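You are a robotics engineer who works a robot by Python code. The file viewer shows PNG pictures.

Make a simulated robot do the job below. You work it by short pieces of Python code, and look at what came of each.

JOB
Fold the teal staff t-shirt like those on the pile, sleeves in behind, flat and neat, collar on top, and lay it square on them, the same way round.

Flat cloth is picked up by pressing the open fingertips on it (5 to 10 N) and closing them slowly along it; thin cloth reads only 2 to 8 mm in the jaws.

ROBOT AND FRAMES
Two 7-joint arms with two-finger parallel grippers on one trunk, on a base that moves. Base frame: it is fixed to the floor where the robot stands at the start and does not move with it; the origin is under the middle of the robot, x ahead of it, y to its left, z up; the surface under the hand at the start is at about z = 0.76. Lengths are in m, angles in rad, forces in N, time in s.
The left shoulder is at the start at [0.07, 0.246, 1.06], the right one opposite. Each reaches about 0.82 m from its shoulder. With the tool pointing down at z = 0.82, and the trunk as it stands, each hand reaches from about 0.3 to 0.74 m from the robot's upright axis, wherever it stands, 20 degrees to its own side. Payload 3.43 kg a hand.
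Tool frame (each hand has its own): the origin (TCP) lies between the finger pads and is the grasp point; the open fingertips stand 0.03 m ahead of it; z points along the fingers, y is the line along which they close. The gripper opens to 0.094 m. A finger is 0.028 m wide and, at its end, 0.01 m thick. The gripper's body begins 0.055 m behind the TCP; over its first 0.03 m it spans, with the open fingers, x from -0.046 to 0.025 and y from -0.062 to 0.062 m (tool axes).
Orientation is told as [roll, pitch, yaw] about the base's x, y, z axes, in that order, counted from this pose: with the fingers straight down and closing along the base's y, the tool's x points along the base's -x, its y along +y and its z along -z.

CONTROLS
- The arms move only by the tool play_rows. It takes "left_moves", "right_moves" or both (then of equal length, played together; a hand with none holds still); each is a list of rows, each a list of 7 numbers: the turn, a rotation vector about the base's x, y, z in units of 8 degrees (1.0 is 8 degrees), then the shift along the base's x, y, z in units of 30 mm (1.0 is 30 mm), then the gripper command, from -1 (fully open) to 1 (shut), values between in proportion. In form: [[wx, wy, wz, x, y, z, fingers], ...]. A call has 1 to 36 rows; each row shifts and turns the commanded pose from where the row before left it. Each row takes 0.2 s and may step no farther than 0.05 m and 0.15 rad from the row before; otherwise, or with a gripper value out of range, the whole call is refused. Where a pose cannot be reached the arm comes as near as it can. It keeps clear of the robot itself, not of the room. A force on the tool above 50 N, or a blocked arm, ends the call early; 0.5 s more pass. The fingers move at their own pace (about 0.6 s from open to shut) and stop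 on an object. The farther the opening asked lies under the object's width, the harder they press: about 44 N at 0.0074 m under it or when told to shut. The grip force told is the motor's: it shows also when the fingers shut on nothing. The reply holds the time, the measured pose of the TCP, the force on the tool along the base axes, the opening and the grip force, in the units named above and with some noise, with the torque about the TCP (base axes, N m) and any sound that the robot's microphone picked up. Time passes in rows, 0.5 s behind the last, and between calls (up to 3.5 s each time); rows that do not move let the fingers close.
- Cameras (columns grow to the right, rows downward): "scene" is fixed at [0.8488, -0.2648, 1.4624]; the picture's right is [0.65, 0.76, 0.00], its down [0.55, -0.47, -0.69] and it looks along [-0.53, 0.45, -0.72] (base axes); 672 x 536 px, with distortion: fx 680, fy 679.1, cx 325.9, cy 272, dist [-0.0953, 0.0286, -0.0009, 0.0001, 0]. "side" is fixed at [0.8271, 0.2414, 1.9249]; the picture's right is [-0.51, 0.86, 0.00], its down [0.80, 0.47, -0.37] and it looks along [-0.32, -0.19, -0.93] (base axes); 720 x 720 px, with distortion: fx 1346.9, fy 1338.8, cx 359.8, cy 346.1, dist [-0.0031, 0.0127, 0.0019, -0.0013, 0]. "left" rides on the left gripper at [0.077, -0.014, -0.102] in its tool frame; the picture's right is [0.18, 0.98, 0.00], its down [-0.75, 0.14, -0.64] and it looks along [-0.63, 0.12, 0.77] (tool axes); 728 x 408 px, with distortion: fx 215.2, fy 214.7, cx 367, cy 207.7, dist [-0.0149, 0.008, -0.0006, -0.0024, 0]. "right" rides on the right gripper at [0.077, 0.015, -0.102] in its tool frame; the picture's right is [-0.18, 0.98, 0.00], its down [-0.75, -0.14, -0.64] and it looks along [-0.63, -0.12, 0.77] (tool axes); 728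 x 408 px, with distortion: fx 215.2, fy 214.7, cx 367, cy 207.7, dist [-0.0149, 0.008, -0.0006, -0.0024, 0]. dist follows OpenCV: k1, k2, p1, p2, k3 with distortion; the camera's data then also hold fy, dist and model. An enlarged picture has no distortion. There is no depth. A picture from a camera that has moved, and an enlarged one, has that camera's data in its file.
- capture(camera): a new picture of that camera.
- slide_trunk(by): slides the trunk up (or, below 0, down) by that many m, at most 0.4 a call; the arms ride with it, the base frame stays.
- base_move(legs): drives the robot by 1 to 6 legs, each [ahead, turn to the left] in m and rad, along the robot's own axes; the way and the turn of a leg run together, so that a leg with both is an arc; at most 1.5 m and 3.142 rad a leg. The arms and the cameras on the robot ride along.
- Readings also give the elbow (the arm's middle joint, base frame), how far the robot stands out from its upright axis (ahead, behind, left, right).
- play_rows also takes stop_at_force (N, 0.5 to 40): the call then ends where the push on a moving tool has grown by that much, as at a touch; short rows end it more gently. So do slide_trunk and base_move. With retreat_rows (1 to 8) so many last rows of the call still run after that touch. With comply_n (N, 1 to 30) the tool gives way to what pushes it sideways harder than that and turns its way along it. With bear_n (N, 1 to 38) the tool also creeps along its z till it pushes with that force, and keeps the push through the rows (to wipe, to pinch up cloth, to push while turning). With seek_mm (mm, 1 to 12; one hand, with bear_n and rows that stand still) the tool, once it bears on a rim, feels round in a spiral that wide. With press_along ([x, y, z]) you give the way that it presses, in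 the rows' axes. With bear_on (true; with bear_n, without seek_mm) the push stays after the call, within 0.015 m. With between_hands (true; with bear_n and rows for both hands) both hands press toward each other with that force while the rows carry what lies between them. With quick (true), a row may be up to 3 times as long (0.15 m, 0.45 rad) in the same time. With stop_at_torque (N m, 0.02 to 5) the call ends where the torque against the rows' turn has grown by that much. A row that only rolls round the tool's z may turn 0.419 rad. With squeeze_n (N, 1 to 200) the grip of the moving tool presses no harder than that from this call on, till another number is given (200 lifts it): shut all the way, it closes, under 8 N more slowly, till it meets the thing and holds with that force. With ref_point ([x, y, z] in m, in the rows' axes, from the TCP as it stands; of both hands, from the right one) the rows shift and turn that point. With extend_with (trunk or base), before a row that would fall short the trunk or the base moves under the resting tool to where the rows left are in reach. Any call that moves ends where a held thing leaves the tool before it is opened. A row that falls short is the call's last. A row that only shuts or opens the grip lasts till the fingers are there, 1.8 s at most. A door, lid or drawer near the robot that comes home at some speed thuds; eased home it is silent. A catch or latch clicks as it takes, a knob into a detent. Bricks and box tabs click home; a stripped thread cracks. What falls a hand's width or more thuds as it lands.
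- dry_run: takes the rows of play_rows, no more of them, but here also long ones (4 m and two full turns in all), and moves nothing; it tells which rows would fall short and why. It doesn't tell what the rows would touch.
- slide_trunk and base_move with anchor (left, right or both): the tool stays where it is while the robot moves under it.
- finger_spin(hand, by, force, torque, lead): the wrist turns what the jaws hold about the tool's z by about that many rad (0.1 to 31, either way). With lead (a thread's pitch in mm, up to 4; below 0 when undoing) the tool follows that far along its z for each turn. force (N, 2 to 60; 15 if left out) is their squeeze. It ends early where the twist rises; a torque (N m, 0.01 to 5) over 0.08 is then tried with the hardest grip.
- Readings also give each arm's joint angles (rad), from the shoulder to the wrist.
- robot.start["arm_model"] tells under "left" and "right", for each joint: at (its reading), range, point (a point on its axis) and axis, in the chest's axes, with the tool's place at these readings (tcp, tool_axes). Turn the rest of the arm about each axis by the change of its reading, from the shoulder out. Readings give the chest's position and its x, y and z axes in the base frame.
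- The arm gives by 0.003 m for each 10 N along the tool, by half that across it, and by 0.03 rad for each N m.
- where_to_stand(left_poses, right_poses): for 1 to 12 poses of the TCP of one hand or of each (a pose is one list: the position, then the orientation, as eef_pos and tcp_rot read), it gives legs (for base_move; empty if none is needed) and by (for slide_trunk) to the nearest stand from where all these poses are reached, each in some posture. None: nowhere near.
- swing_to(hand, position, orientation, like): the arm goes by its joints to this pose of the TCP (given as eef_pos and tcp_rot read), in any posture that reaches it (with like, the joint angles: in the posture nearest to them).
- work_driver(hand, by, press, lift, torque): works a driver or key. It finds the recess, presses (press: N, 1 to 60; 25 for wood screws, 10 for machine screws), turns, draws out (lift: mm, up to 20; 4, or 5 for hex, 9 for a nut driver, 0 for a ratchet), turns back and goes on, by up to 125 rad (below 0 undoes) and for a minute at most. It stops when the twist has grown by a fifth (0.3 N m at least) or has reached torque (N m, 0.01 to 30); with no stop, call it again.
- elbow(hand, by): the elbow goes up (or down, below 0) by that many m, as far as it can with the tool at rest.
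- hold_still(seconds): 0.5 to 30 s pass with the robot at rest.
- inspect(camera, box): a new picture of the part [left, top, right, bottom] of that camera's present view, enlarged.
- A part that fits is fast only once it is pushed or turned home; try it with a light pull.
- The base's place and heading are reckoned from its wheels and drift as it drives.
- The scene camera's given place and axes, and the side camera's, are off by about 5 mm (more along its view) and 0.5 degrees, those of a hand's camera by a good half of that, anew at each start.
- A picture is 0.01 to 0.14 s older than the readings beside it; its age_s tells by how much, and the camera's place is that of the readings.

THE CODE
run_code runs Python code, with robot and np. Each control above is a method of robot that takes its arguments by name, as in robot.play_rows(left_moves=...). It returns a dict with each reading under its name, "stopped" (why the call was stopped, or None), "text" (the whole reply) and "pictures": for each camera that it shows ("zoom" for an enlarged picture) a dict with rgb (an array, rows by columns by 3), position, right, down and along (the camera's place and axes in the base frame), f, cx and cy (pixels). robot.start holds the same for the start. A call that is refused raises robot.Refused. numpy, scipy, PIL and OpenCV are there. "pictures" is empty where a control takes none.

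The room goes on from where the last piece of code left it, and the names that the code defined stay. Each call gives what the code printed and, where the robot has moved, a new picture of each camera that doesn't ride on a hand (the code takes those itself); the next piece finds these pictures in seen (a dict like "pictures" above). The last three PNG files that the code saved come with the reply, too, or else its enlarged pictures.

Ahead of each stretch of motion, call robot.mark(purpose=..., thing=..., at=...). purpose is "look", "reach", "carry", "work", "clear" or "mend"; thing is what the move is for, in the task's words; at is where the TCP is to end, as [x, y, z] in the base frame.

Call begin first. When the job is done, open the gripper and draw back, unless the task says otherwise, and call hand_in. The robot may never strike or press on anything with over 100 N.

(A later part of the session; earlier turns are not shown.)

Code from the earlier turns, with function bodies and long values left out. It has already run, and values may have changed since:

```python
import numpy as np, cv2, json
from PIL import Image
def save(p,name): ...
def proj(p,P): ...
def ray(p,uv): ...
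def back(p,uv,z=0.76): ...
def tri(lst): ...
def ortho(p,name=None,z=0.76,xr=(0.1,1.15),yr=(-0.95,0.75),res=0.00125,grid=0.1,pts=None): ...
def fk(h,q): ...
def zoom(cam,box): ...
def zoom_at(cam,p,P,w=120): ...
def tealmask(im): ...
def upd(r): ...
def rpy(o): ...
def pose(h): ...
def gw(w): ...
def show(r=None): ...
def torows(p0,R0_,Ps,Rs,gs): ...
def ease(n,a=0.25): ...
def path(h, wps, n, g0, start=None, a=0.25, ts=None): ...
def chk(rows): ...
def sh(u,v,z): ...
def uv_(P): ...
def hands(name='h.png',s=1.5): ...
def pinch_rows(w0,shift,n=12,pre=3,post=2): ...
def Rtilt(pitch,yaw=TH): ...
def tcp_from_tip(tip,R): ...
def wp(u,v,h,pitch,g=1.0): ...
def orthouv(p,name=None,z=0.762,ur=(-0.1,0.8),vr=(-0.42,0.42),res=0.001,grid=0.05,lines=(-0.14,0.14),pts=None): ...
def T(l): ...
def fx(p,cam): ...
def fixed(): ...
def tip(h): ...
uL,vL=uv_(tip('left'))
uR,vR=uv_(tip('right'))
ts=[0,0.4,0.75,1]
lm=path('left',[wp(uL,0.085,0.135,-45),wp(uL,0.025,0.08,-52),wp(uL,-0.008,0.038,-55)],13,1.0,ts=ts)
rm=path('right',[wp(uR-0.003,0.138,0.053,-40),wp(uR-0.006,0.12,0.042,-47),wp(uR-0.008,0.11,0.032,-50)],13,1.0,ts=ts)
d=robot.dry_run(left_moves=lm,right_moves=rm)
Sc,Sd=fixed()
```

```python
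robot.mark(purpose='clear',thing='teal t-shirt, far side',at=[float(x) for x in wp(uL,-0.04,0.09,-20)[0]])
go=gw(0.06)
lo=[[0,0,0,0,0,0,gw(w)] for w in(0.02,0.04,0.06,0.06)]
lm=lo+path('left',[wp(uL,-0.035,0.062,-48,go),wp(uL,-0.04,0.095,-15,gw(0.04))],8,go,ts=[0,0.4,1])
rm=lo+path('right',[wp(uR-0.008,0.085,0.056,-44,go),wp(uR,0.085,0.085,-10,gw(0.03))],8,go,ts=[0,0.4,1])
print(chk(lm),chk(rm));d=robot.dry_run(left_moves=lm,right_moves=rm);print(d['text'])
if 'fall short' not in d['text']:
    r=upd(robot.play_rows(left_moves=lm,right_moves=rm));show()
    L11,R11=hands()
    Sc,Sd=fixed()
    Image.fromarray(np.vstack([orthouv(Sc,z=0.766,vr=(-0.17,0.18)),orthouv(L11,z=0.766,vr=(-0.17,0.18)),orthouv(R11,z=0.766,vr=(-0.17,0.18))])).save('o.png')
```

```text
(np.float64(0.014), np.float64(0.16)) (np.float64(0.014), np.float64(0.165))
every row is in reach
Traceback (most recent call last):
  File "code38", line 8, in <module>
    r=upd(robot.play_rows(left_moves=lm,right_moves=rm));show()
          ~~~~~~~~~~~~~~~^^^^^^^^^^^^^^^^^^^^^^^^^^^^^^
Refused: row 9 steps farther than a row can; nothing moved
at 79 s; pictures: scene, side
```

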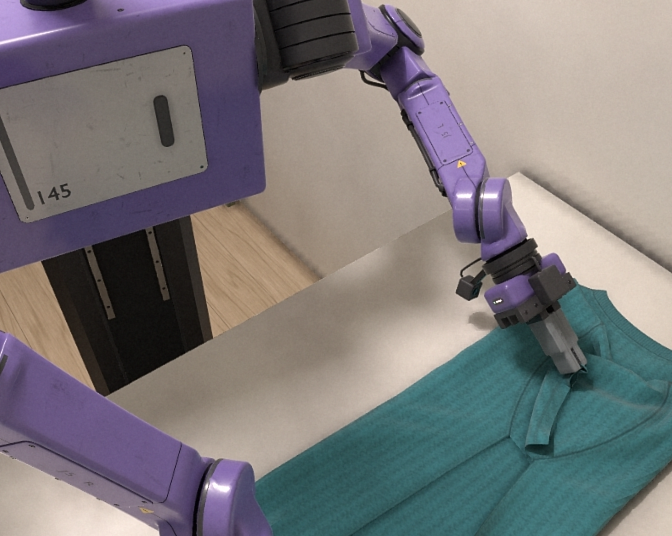

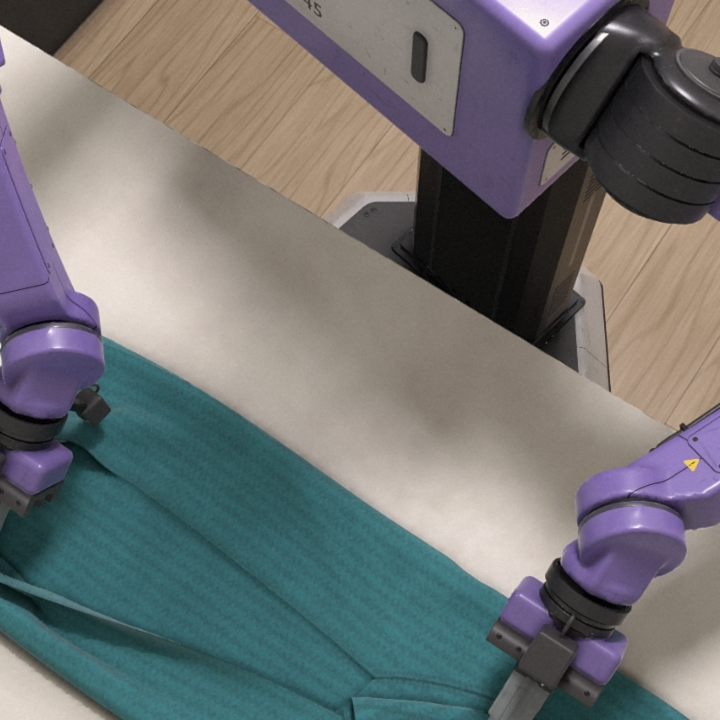

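```python
lm=lo+path('left',[wp(uL,-0.035,0.062,-48,go),wp(uL,-0.04,0.095,-15,gw(0.04))],10,go,ts=[0,0.36,1])
rm=lo+path('right',[wp(uR-0.008,0.085,0.056,-44,go),wp(uR,0.085,0.085,-10,gw(0.03))],10,go,ts=[0,0.36,1])
print(chk(lm),chk(rm))
r=upd(robot.play_rows(left_moves=lm,right_moves=rm));show()
L11,R11=hands()
Sc,Sd=fixed()
Image.fromarray(np.vstack([orthouv(Sc,z=0.766,vr=(-0.17,0.18)),orthouv(L11,z=0.766,vr=(-0.17,0.18)),orthouv(R11,z=0.766,vr=(-0.17,0.18))])).save('o.png')
```

```text
(np.float64(0.014), np.float64(0.118)) (np.float64(0.013), np.float64(0.122))
t 83.3 stopped None base [0.1611, -0.0448, -0.252] chest z 1.12 out [0.63, 0.27, 0.6, 0.31]
left [0.6364, 0.2724, 0.8857] [-0.002, -0.262, -0.063] F [1.0, -0.3, 0.0] w 0.04 0.0 elb [0.31, 0.465, 1.08] q [1.977, 1.895, 1.052, 2.292, -1.429, -1.604, 1.119]
right [0.7351, -0.1838, 0.8771] [0.0, -0.168, -0.061] F [-0.1, -0.9, -0.2] w 0.0312 0.1 elb [0.444, -0.3411, 1.206] q [1.943, -0.028, 0.803, 1.192, -0.681, -1.114, 1.056]
at 83 s; pictures: scene, side, h.png, o.png
```

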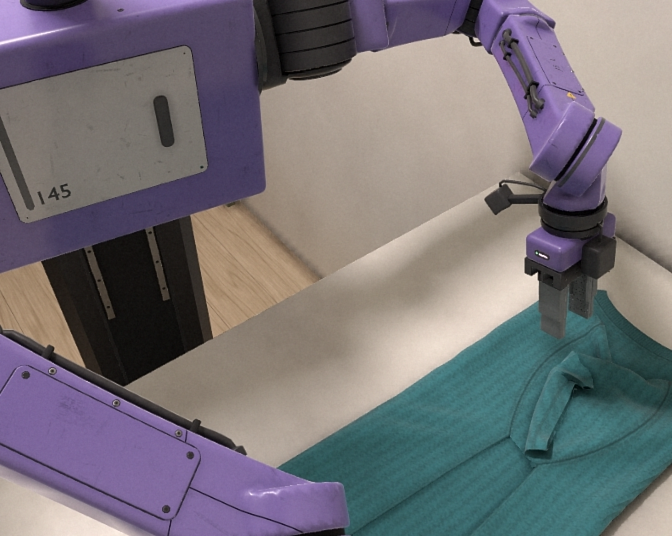

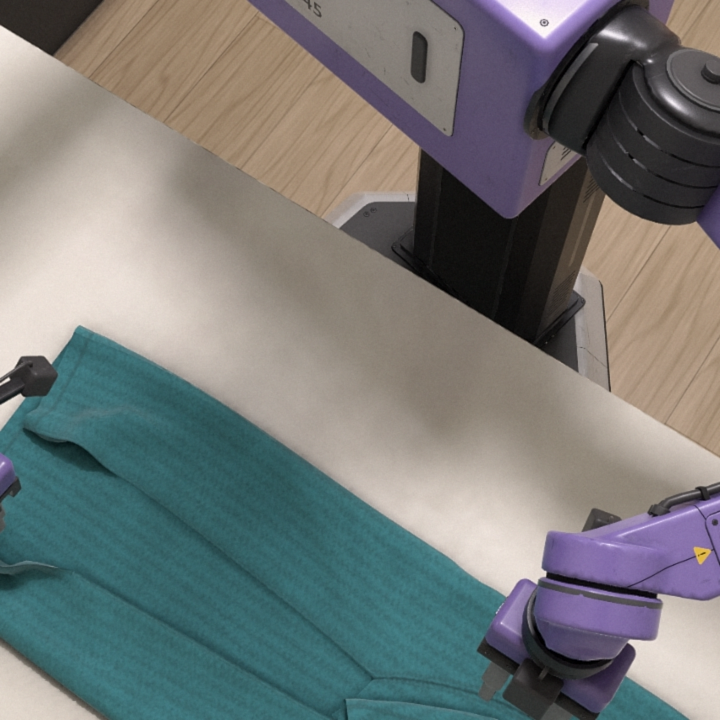

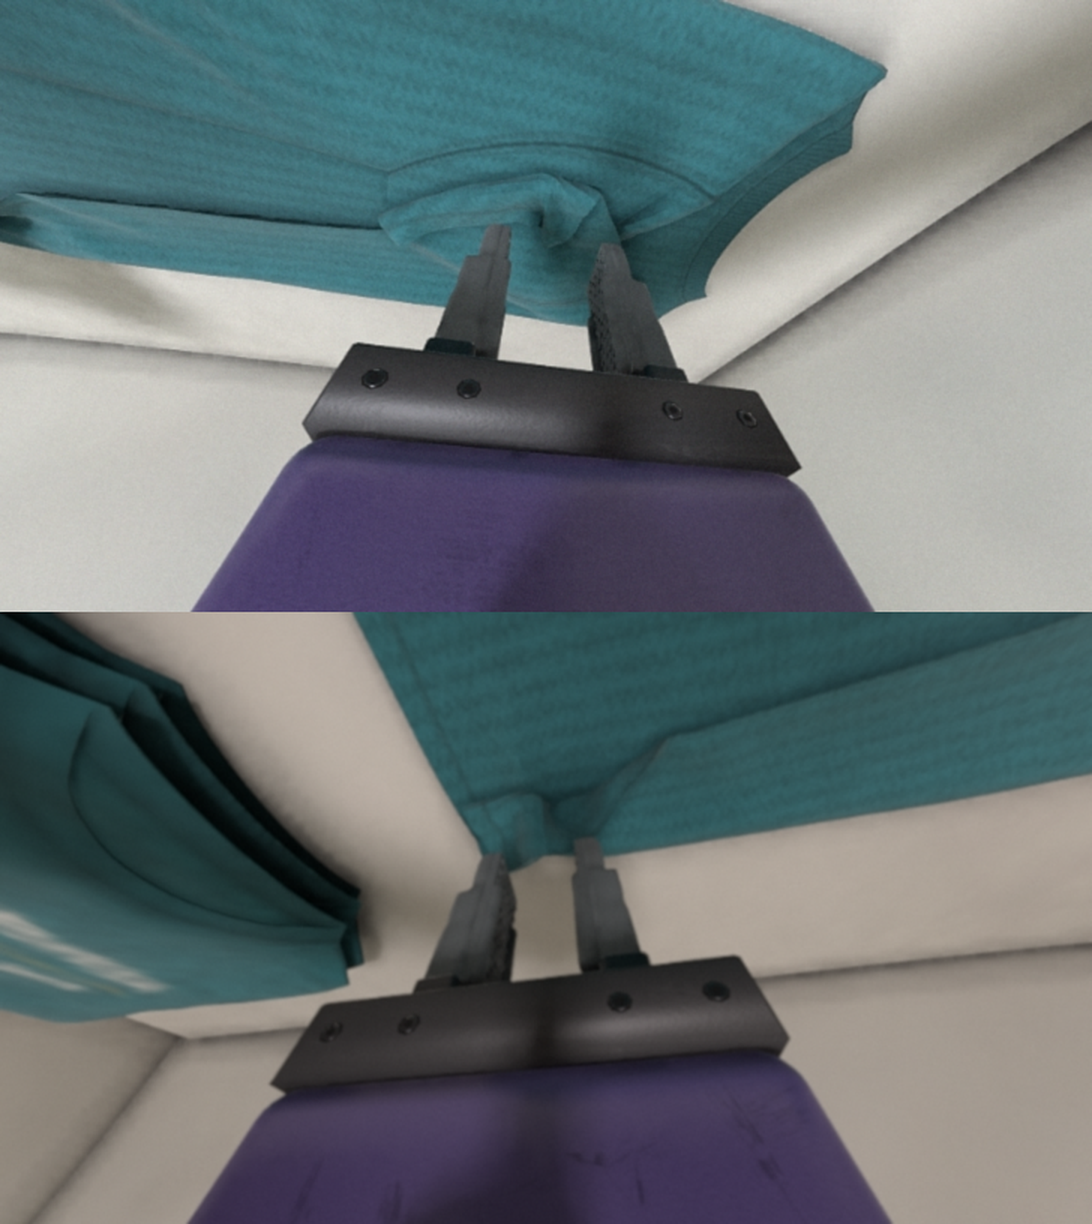

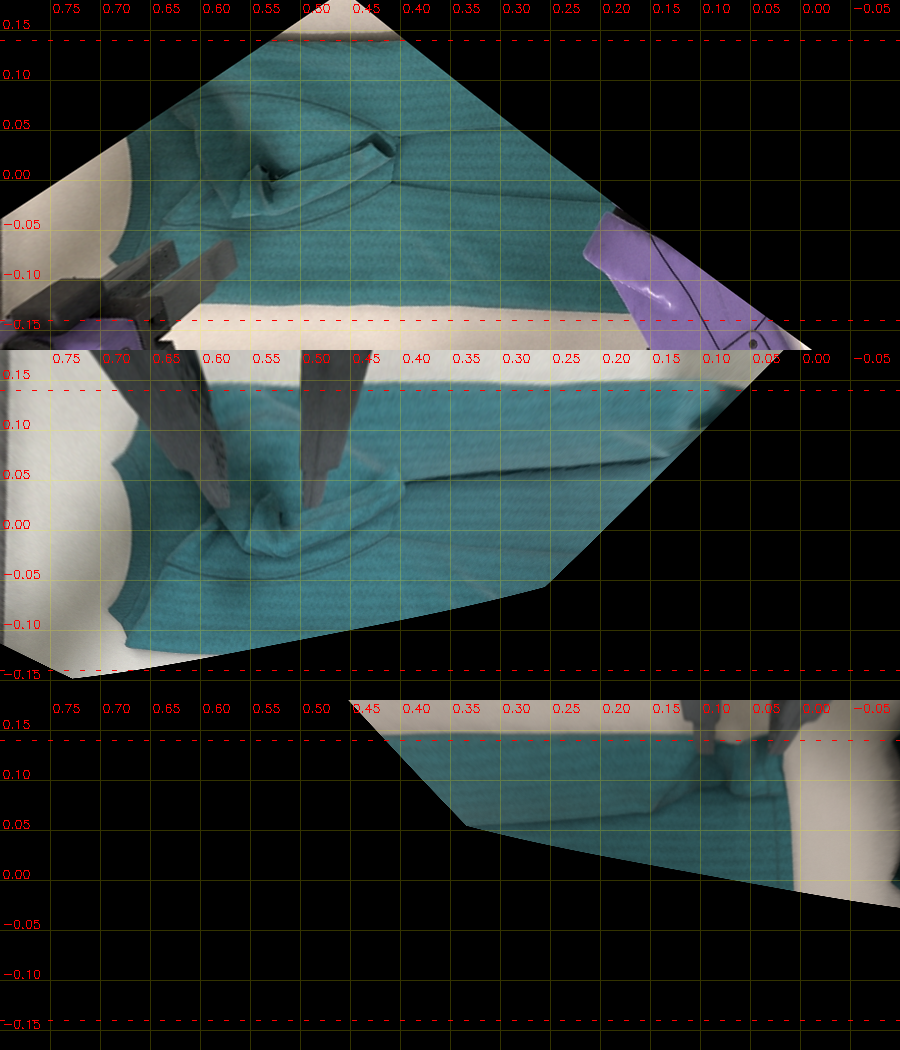

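```python
zA=fx(zoom('scene',[500,320,660,480]),'scene');zC=zoom('left',[240,80,480,215]);zD=zoom('right',[280,60,480,190]);zB=fx(zoom('side',[0,520,140,660]),'side')
save(zA,'a.png');Image.fromarray(np.vstack([zC['rgb'],zD['rgb']])).resize((1092,1227),Image.LANCZOS).save('b.png')
kw=dict(z=0.778,ur=(0.38,0.70),vr=(-0.12,0.16),res=0.0005,grid=0.02)
kw2=dict(z=0.775,ur=(-0.06,0.26),vr=(0.0,0.2),res=0.0005,grid=0.02)
Image.fromarray(np.vstack([np.hstack([orthouv(zC,**kw),orthouv(zA,**kw)]),np.hstack([orthouv(zD,**kw2),orthouv(zB,**kw2)])])).save('o.png')
```

```text
at 83 s; pictures: a.png, b.png, o.png
```

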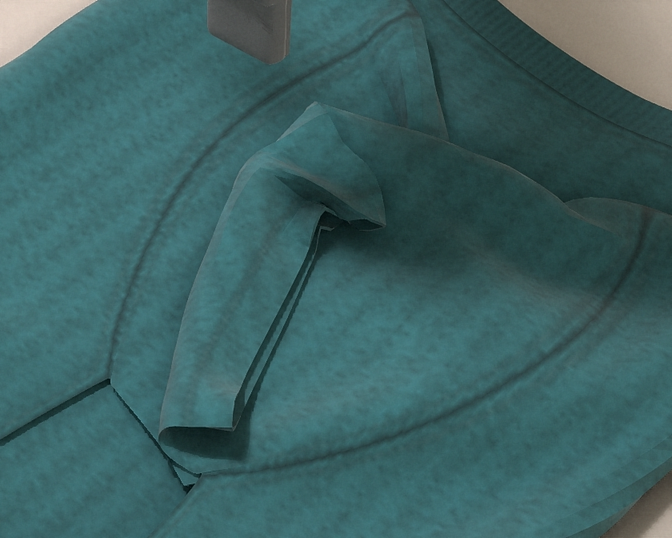

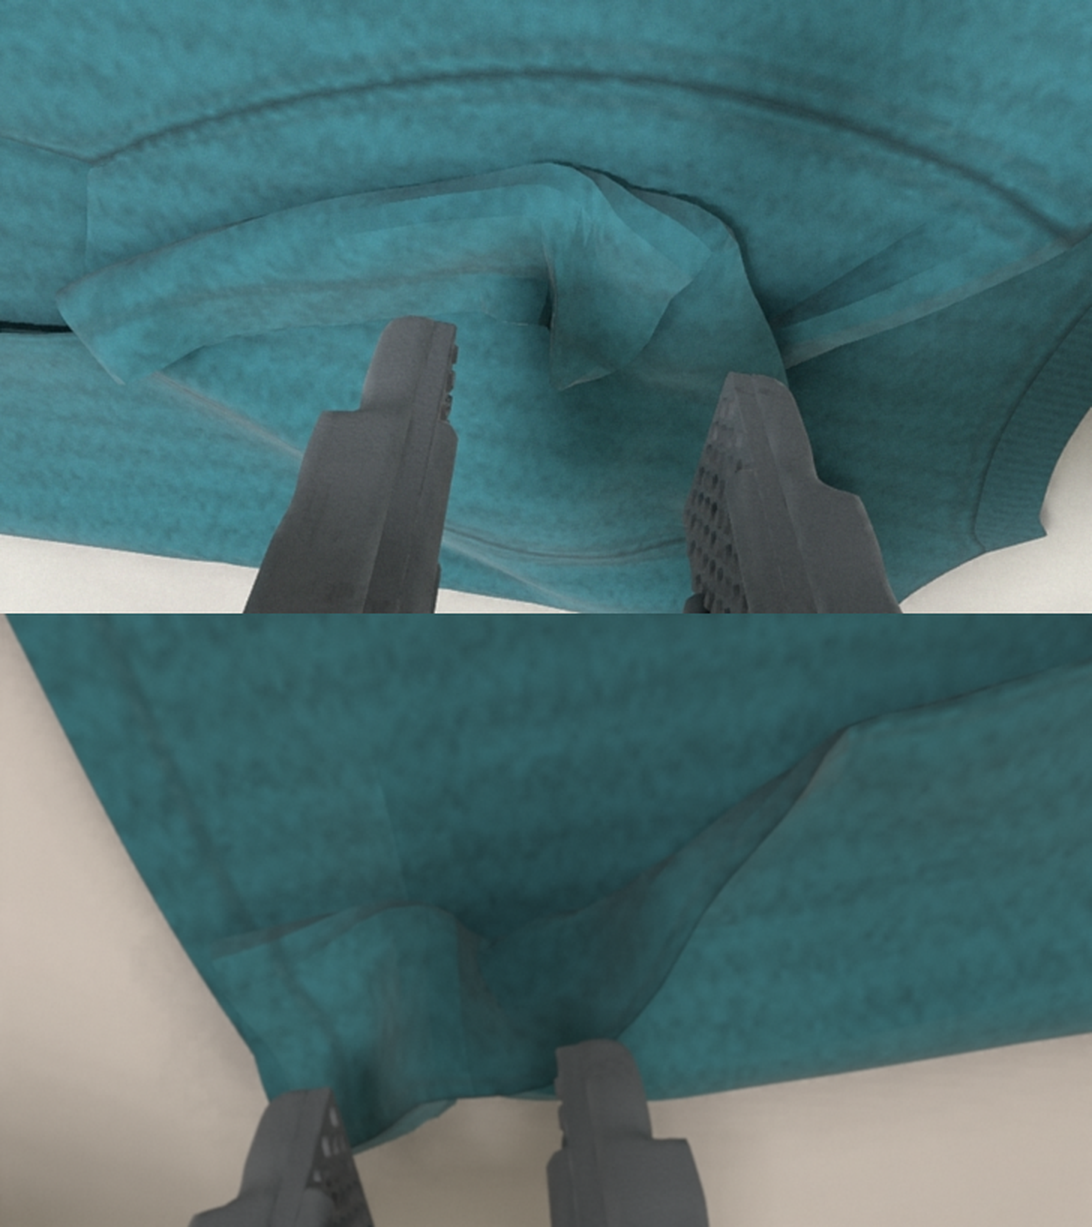

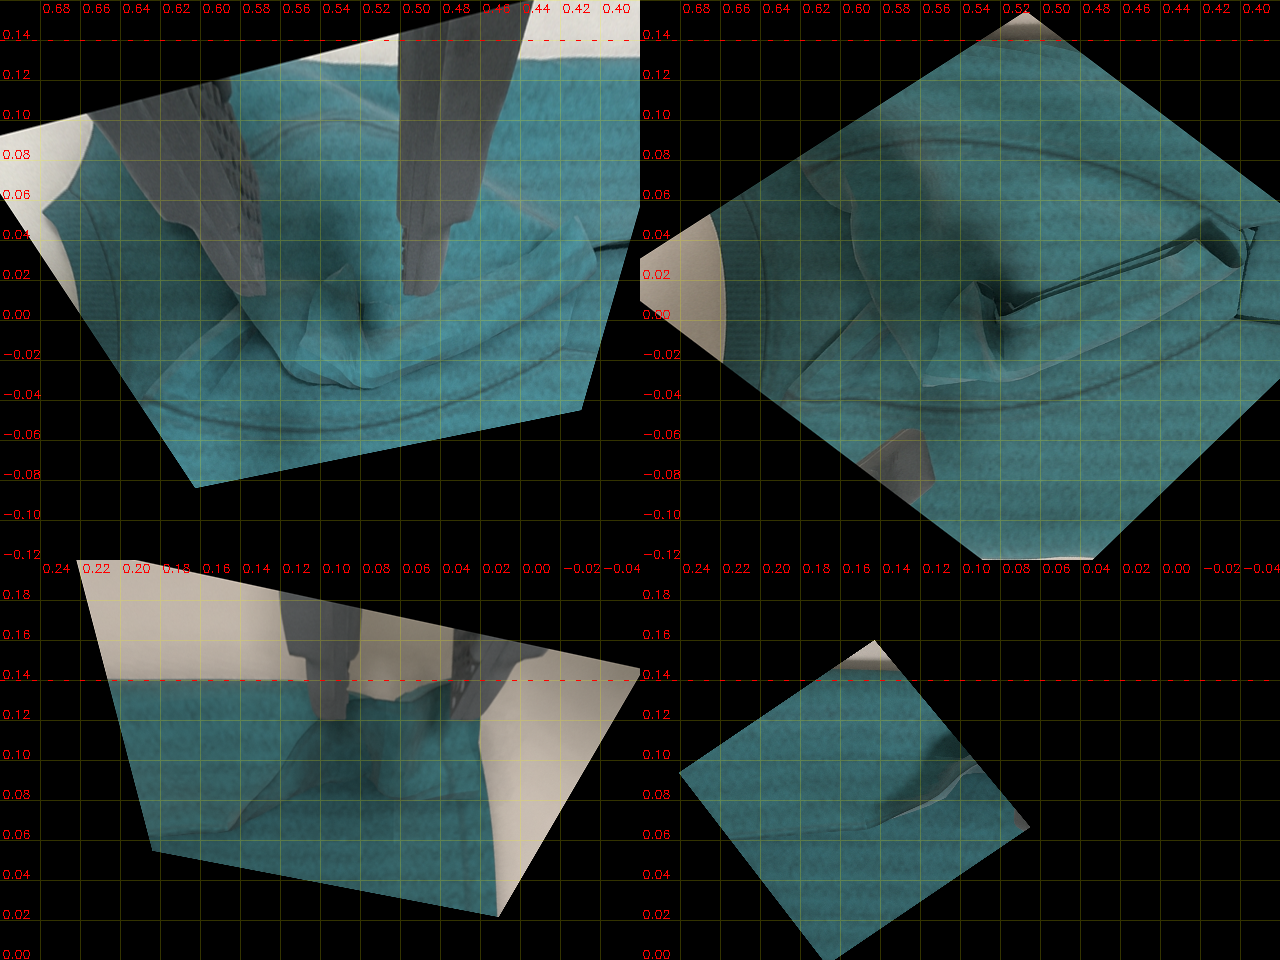

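```python
robot.mark(purpose='work',thing='teal t-shirt: brush the far sleeve tip and hem corner flat',at=[float(x) for x in wp(0.53,-0.085,0.016,-25)[0]])
r=upd(robot.base_move(legs=[[0.035,0.19]],anchor='both'));show()
ts=[0,0.68,1]
lm=path('left',[wp(0.53,0.048,0.06,5,1.0),wp(0.53,0.05,0.018,10,1.0)],10,gw(0.04),ts=ts)
rm=path('right',[wp(0.095,0.152,0.055,0,1.0),wp(0.097,0.154,0.012,0,1.0)],10,gw(0.03),ts=ts)
print(chk(lm),chk(rm));d=robot.dry_run(left_moves=lm,right_moves=rm);print(d['text'])
if 'fall short' not in d['text']:
    r=upd(robot.play_rows(left_moves=lm,right_moves=rm));show()
    L12,R12=hands()
    zD=zoom('right',[250,60,500,200]);zA=zoom('scene',[500,320,672,480]);Image.fromarray(np.hstack([zA['rgb'][100:509],zD['rgb'][:409]])).save('z.png')
```

```text
t 85.8 stopped None base [0.1993, -0.0494, -0.065] chest z 1.1206 out [0.58, 0.27, 0.6, 0.36]
left [0.6356, 0.2724, 0.8855] [0.0, -0.263, -0.063] F [0.6, 0.6, 0.2] w 0.04 0.0 elb [0.323, 0.48, 1.112] q [1.981, 1.6, 0.993, 2.276, -1.433, -1.485, 1.155]
right [0.735, -0.1839, 0.8767] [0.002, -0.176, -0.063] F [-0.1, -0.4, 0.1] w 0.0312 0.1 elb [0.4981, -0.363, 1.261] q [2.162, 0.225, 0.637, 1.648, -0.826, -0.909, 1.246]
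(np.float64(0.027), np.float64(0.068)) (np.float64(0.021), np.float64(0.034))
every row is in reach
t 88.3 stopped None base [0.1993, -0.0494, -0.065] chest z 1.1201 out [0.68, 0.27, 0.54, 0.31]
left [0.7389, 0.2732, 0.8104] [0.0, 0.175, -0.065] F [-0.1, -0.3, 0.4] w 0.0 34.6 elb [0.491, 0.395, 1.134] q [1.723, 0.927, 0.997, 1.436, -0.876, -1.543, 0.873]
right [0.8109, -0.165, 0.8047] [-0.004, 0.0, -0.065] F [-0.1, -0.4, -0.3] w 0.0 31.8 elb [0.542, -0.306, 1.137] q [1.703, 0.028, 0.757, 0.888, -0.539, -1.269, 0.979]
at 88 s; pictures: scene, side, h.png, z.png
```

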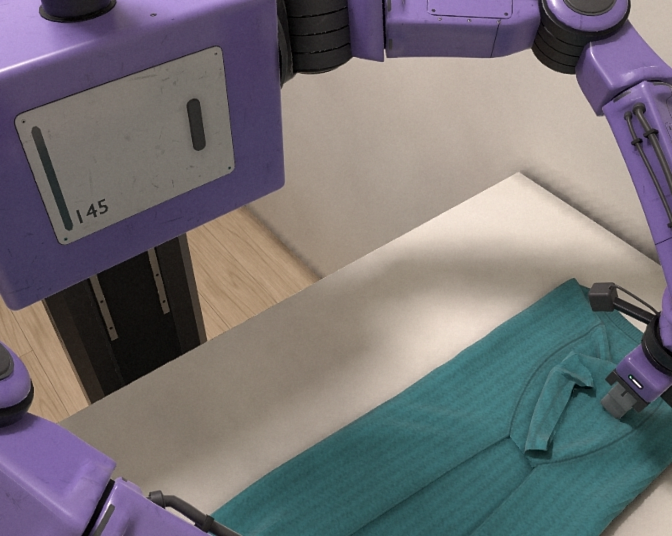

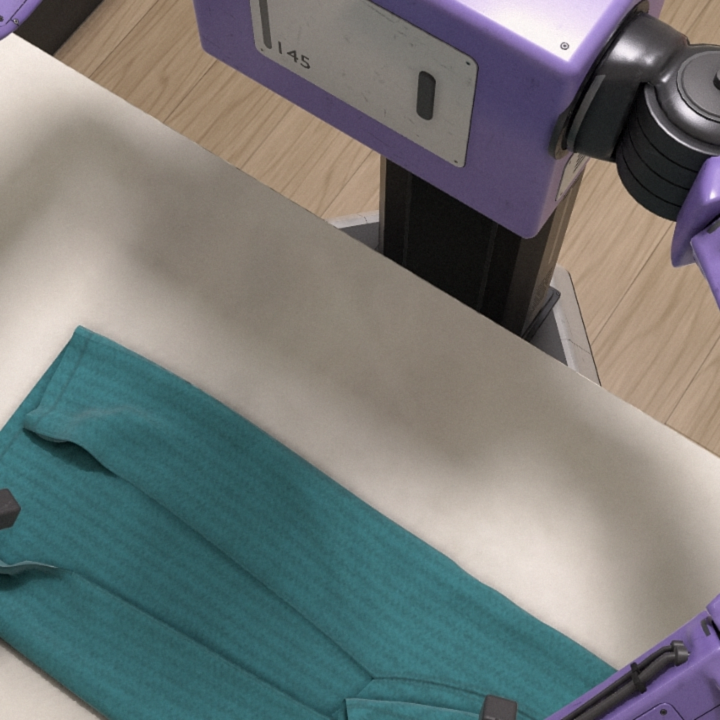

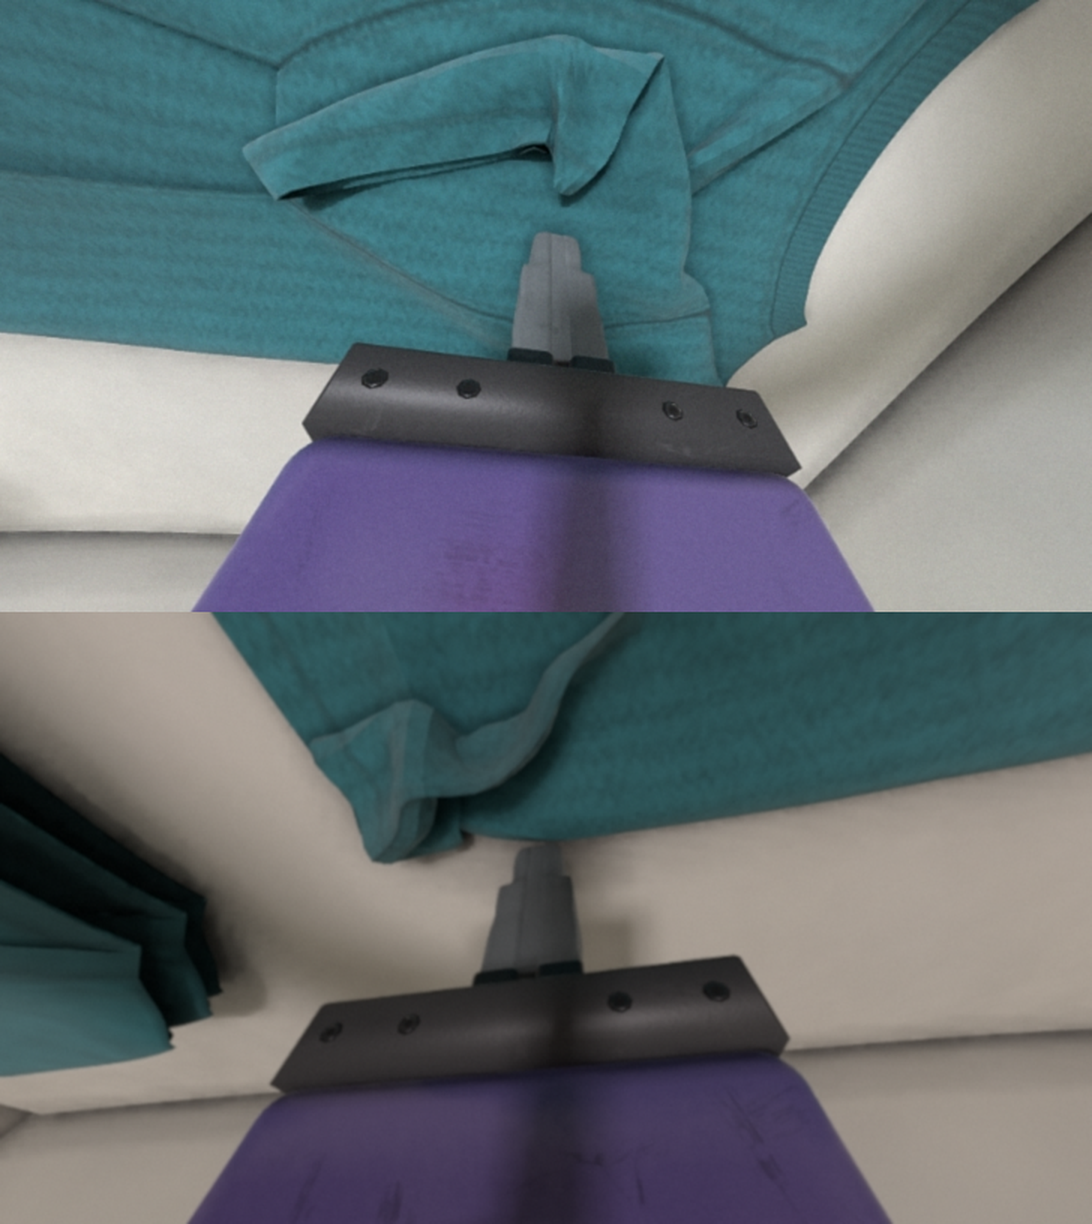

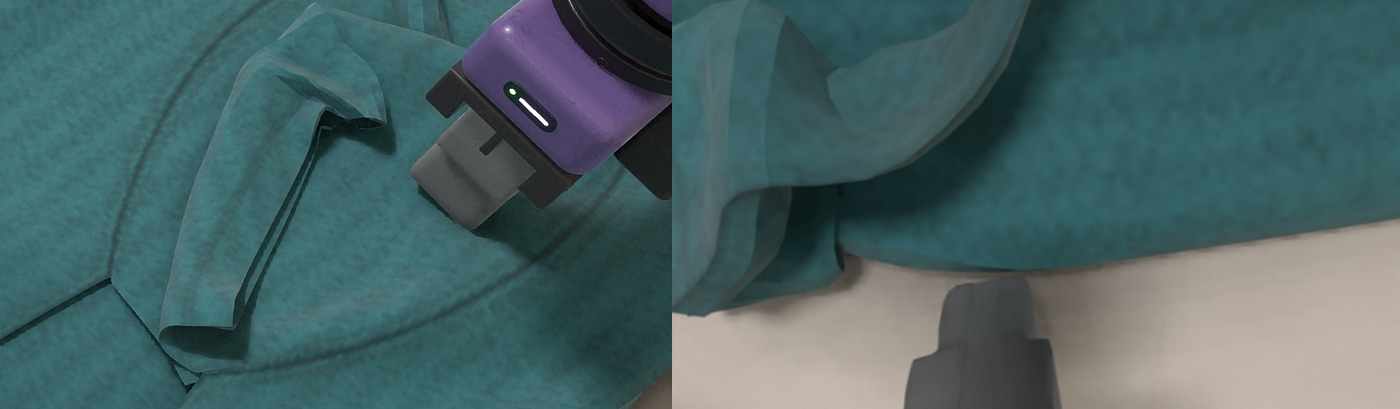

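```python
zD2=zoom('right',[170,0,430,200])
im=zD2['rgb'].astype(float);g=np.clip((im[...,1:].mean(-1)-20)/(110-20),0,1)*255
Image.fromarray(g.astype(np.uint8)).resize((1456,818),Image.LANCZOS).save('a.png')
kw2=dict(z=0.775,ur=(-0.04,0.2),vr=(0.02,0.2),res=0.0004,grid=0.02)
Image.fromarray(np.hstack([orthouv(zD2,**kw2),orthouv(R11,**kw2)])).save('o.png')
```

```text
at 88 s; pictures: a.png, o.png
```

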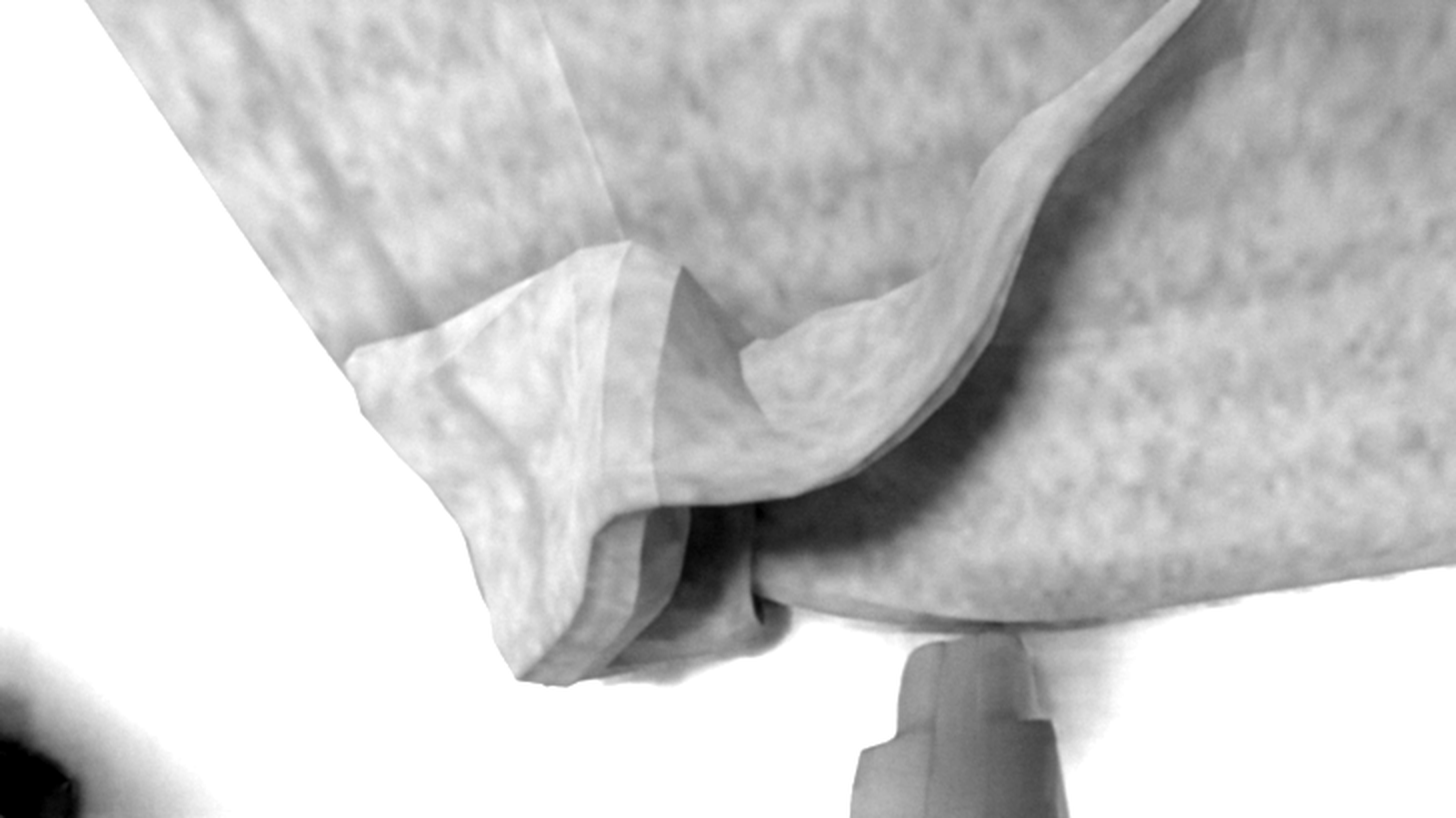

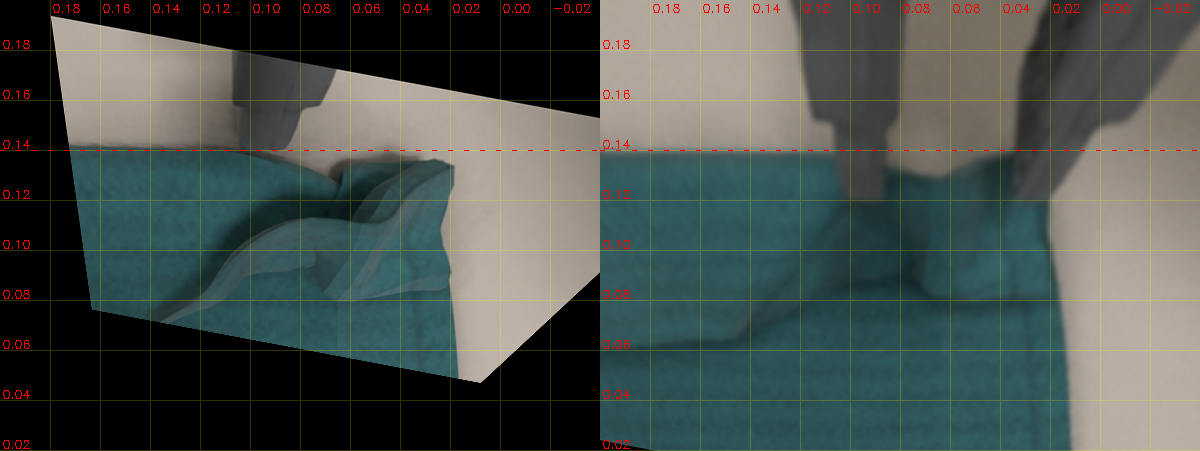

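```python
ts=[0,0.33,0.66,1]
lm=path('left',[wp(0.53,0.005,0.017,3),wp(0.527,-0.042,0.018,-12),wp(0.523,-0.092,0.019,-25)],14,1.0,ts=ts)
rm=path('right',[wp(0.068,0.122,0.012,0),wp(0.037,0.086,0.012,-10),wp(0.0,0.04,0.0125,-22)],14,1.0,ts=ts)
print(chk(lm),chk(rm));d=robot.dry_run(left_moves=lm,right_moves=rm);print(d['text'])
if 'fall short' not in d['text']:
    r=upd(robot.play_rows(left_moves=lm,right_moves=rm));show()
    L12,R12=hands()
    zD=zoom('right',[250,90,500,230]);zA=zoom('scene',[470,280,672,480]);Image.fromarray(np.hstack([zA['rgb'][60:469],zD['rgb'][:409]])).save('z.png')
```

```text
(np.float64(0.016), np.float64(0.075)) (np.float64(0.018), np.float64(0.058))
every row is in reach
t 91.7 stopped None base [0.1993, -0.0494, -0.065] chest z 1.1207 out [0.52, 0.27, 0.6, 0.32]
left [0.5801, 0.277, 0.8081] [0.0, -0.435, -0.063] F [0.6, 1.2, 0.2] w 0.0 34.0 elb [0.251, 0.479, 1.088] q [1.792, 1.843, 0.82, 2.44, -2.058, -1.131, 1.143]
right [0.6795, -0.2534, 0.8025] [0.003, -0.389, -0.063] F [0.1, -0.9, -0.6] w 0.0 32.1 elb [0.491, -0.336, 1.282] q [2.257, 0.096, 0.265, 2.009, -1.915, -0.354, 2.096]
at 92 s; pictures: scene, side, h.png, z.png
```

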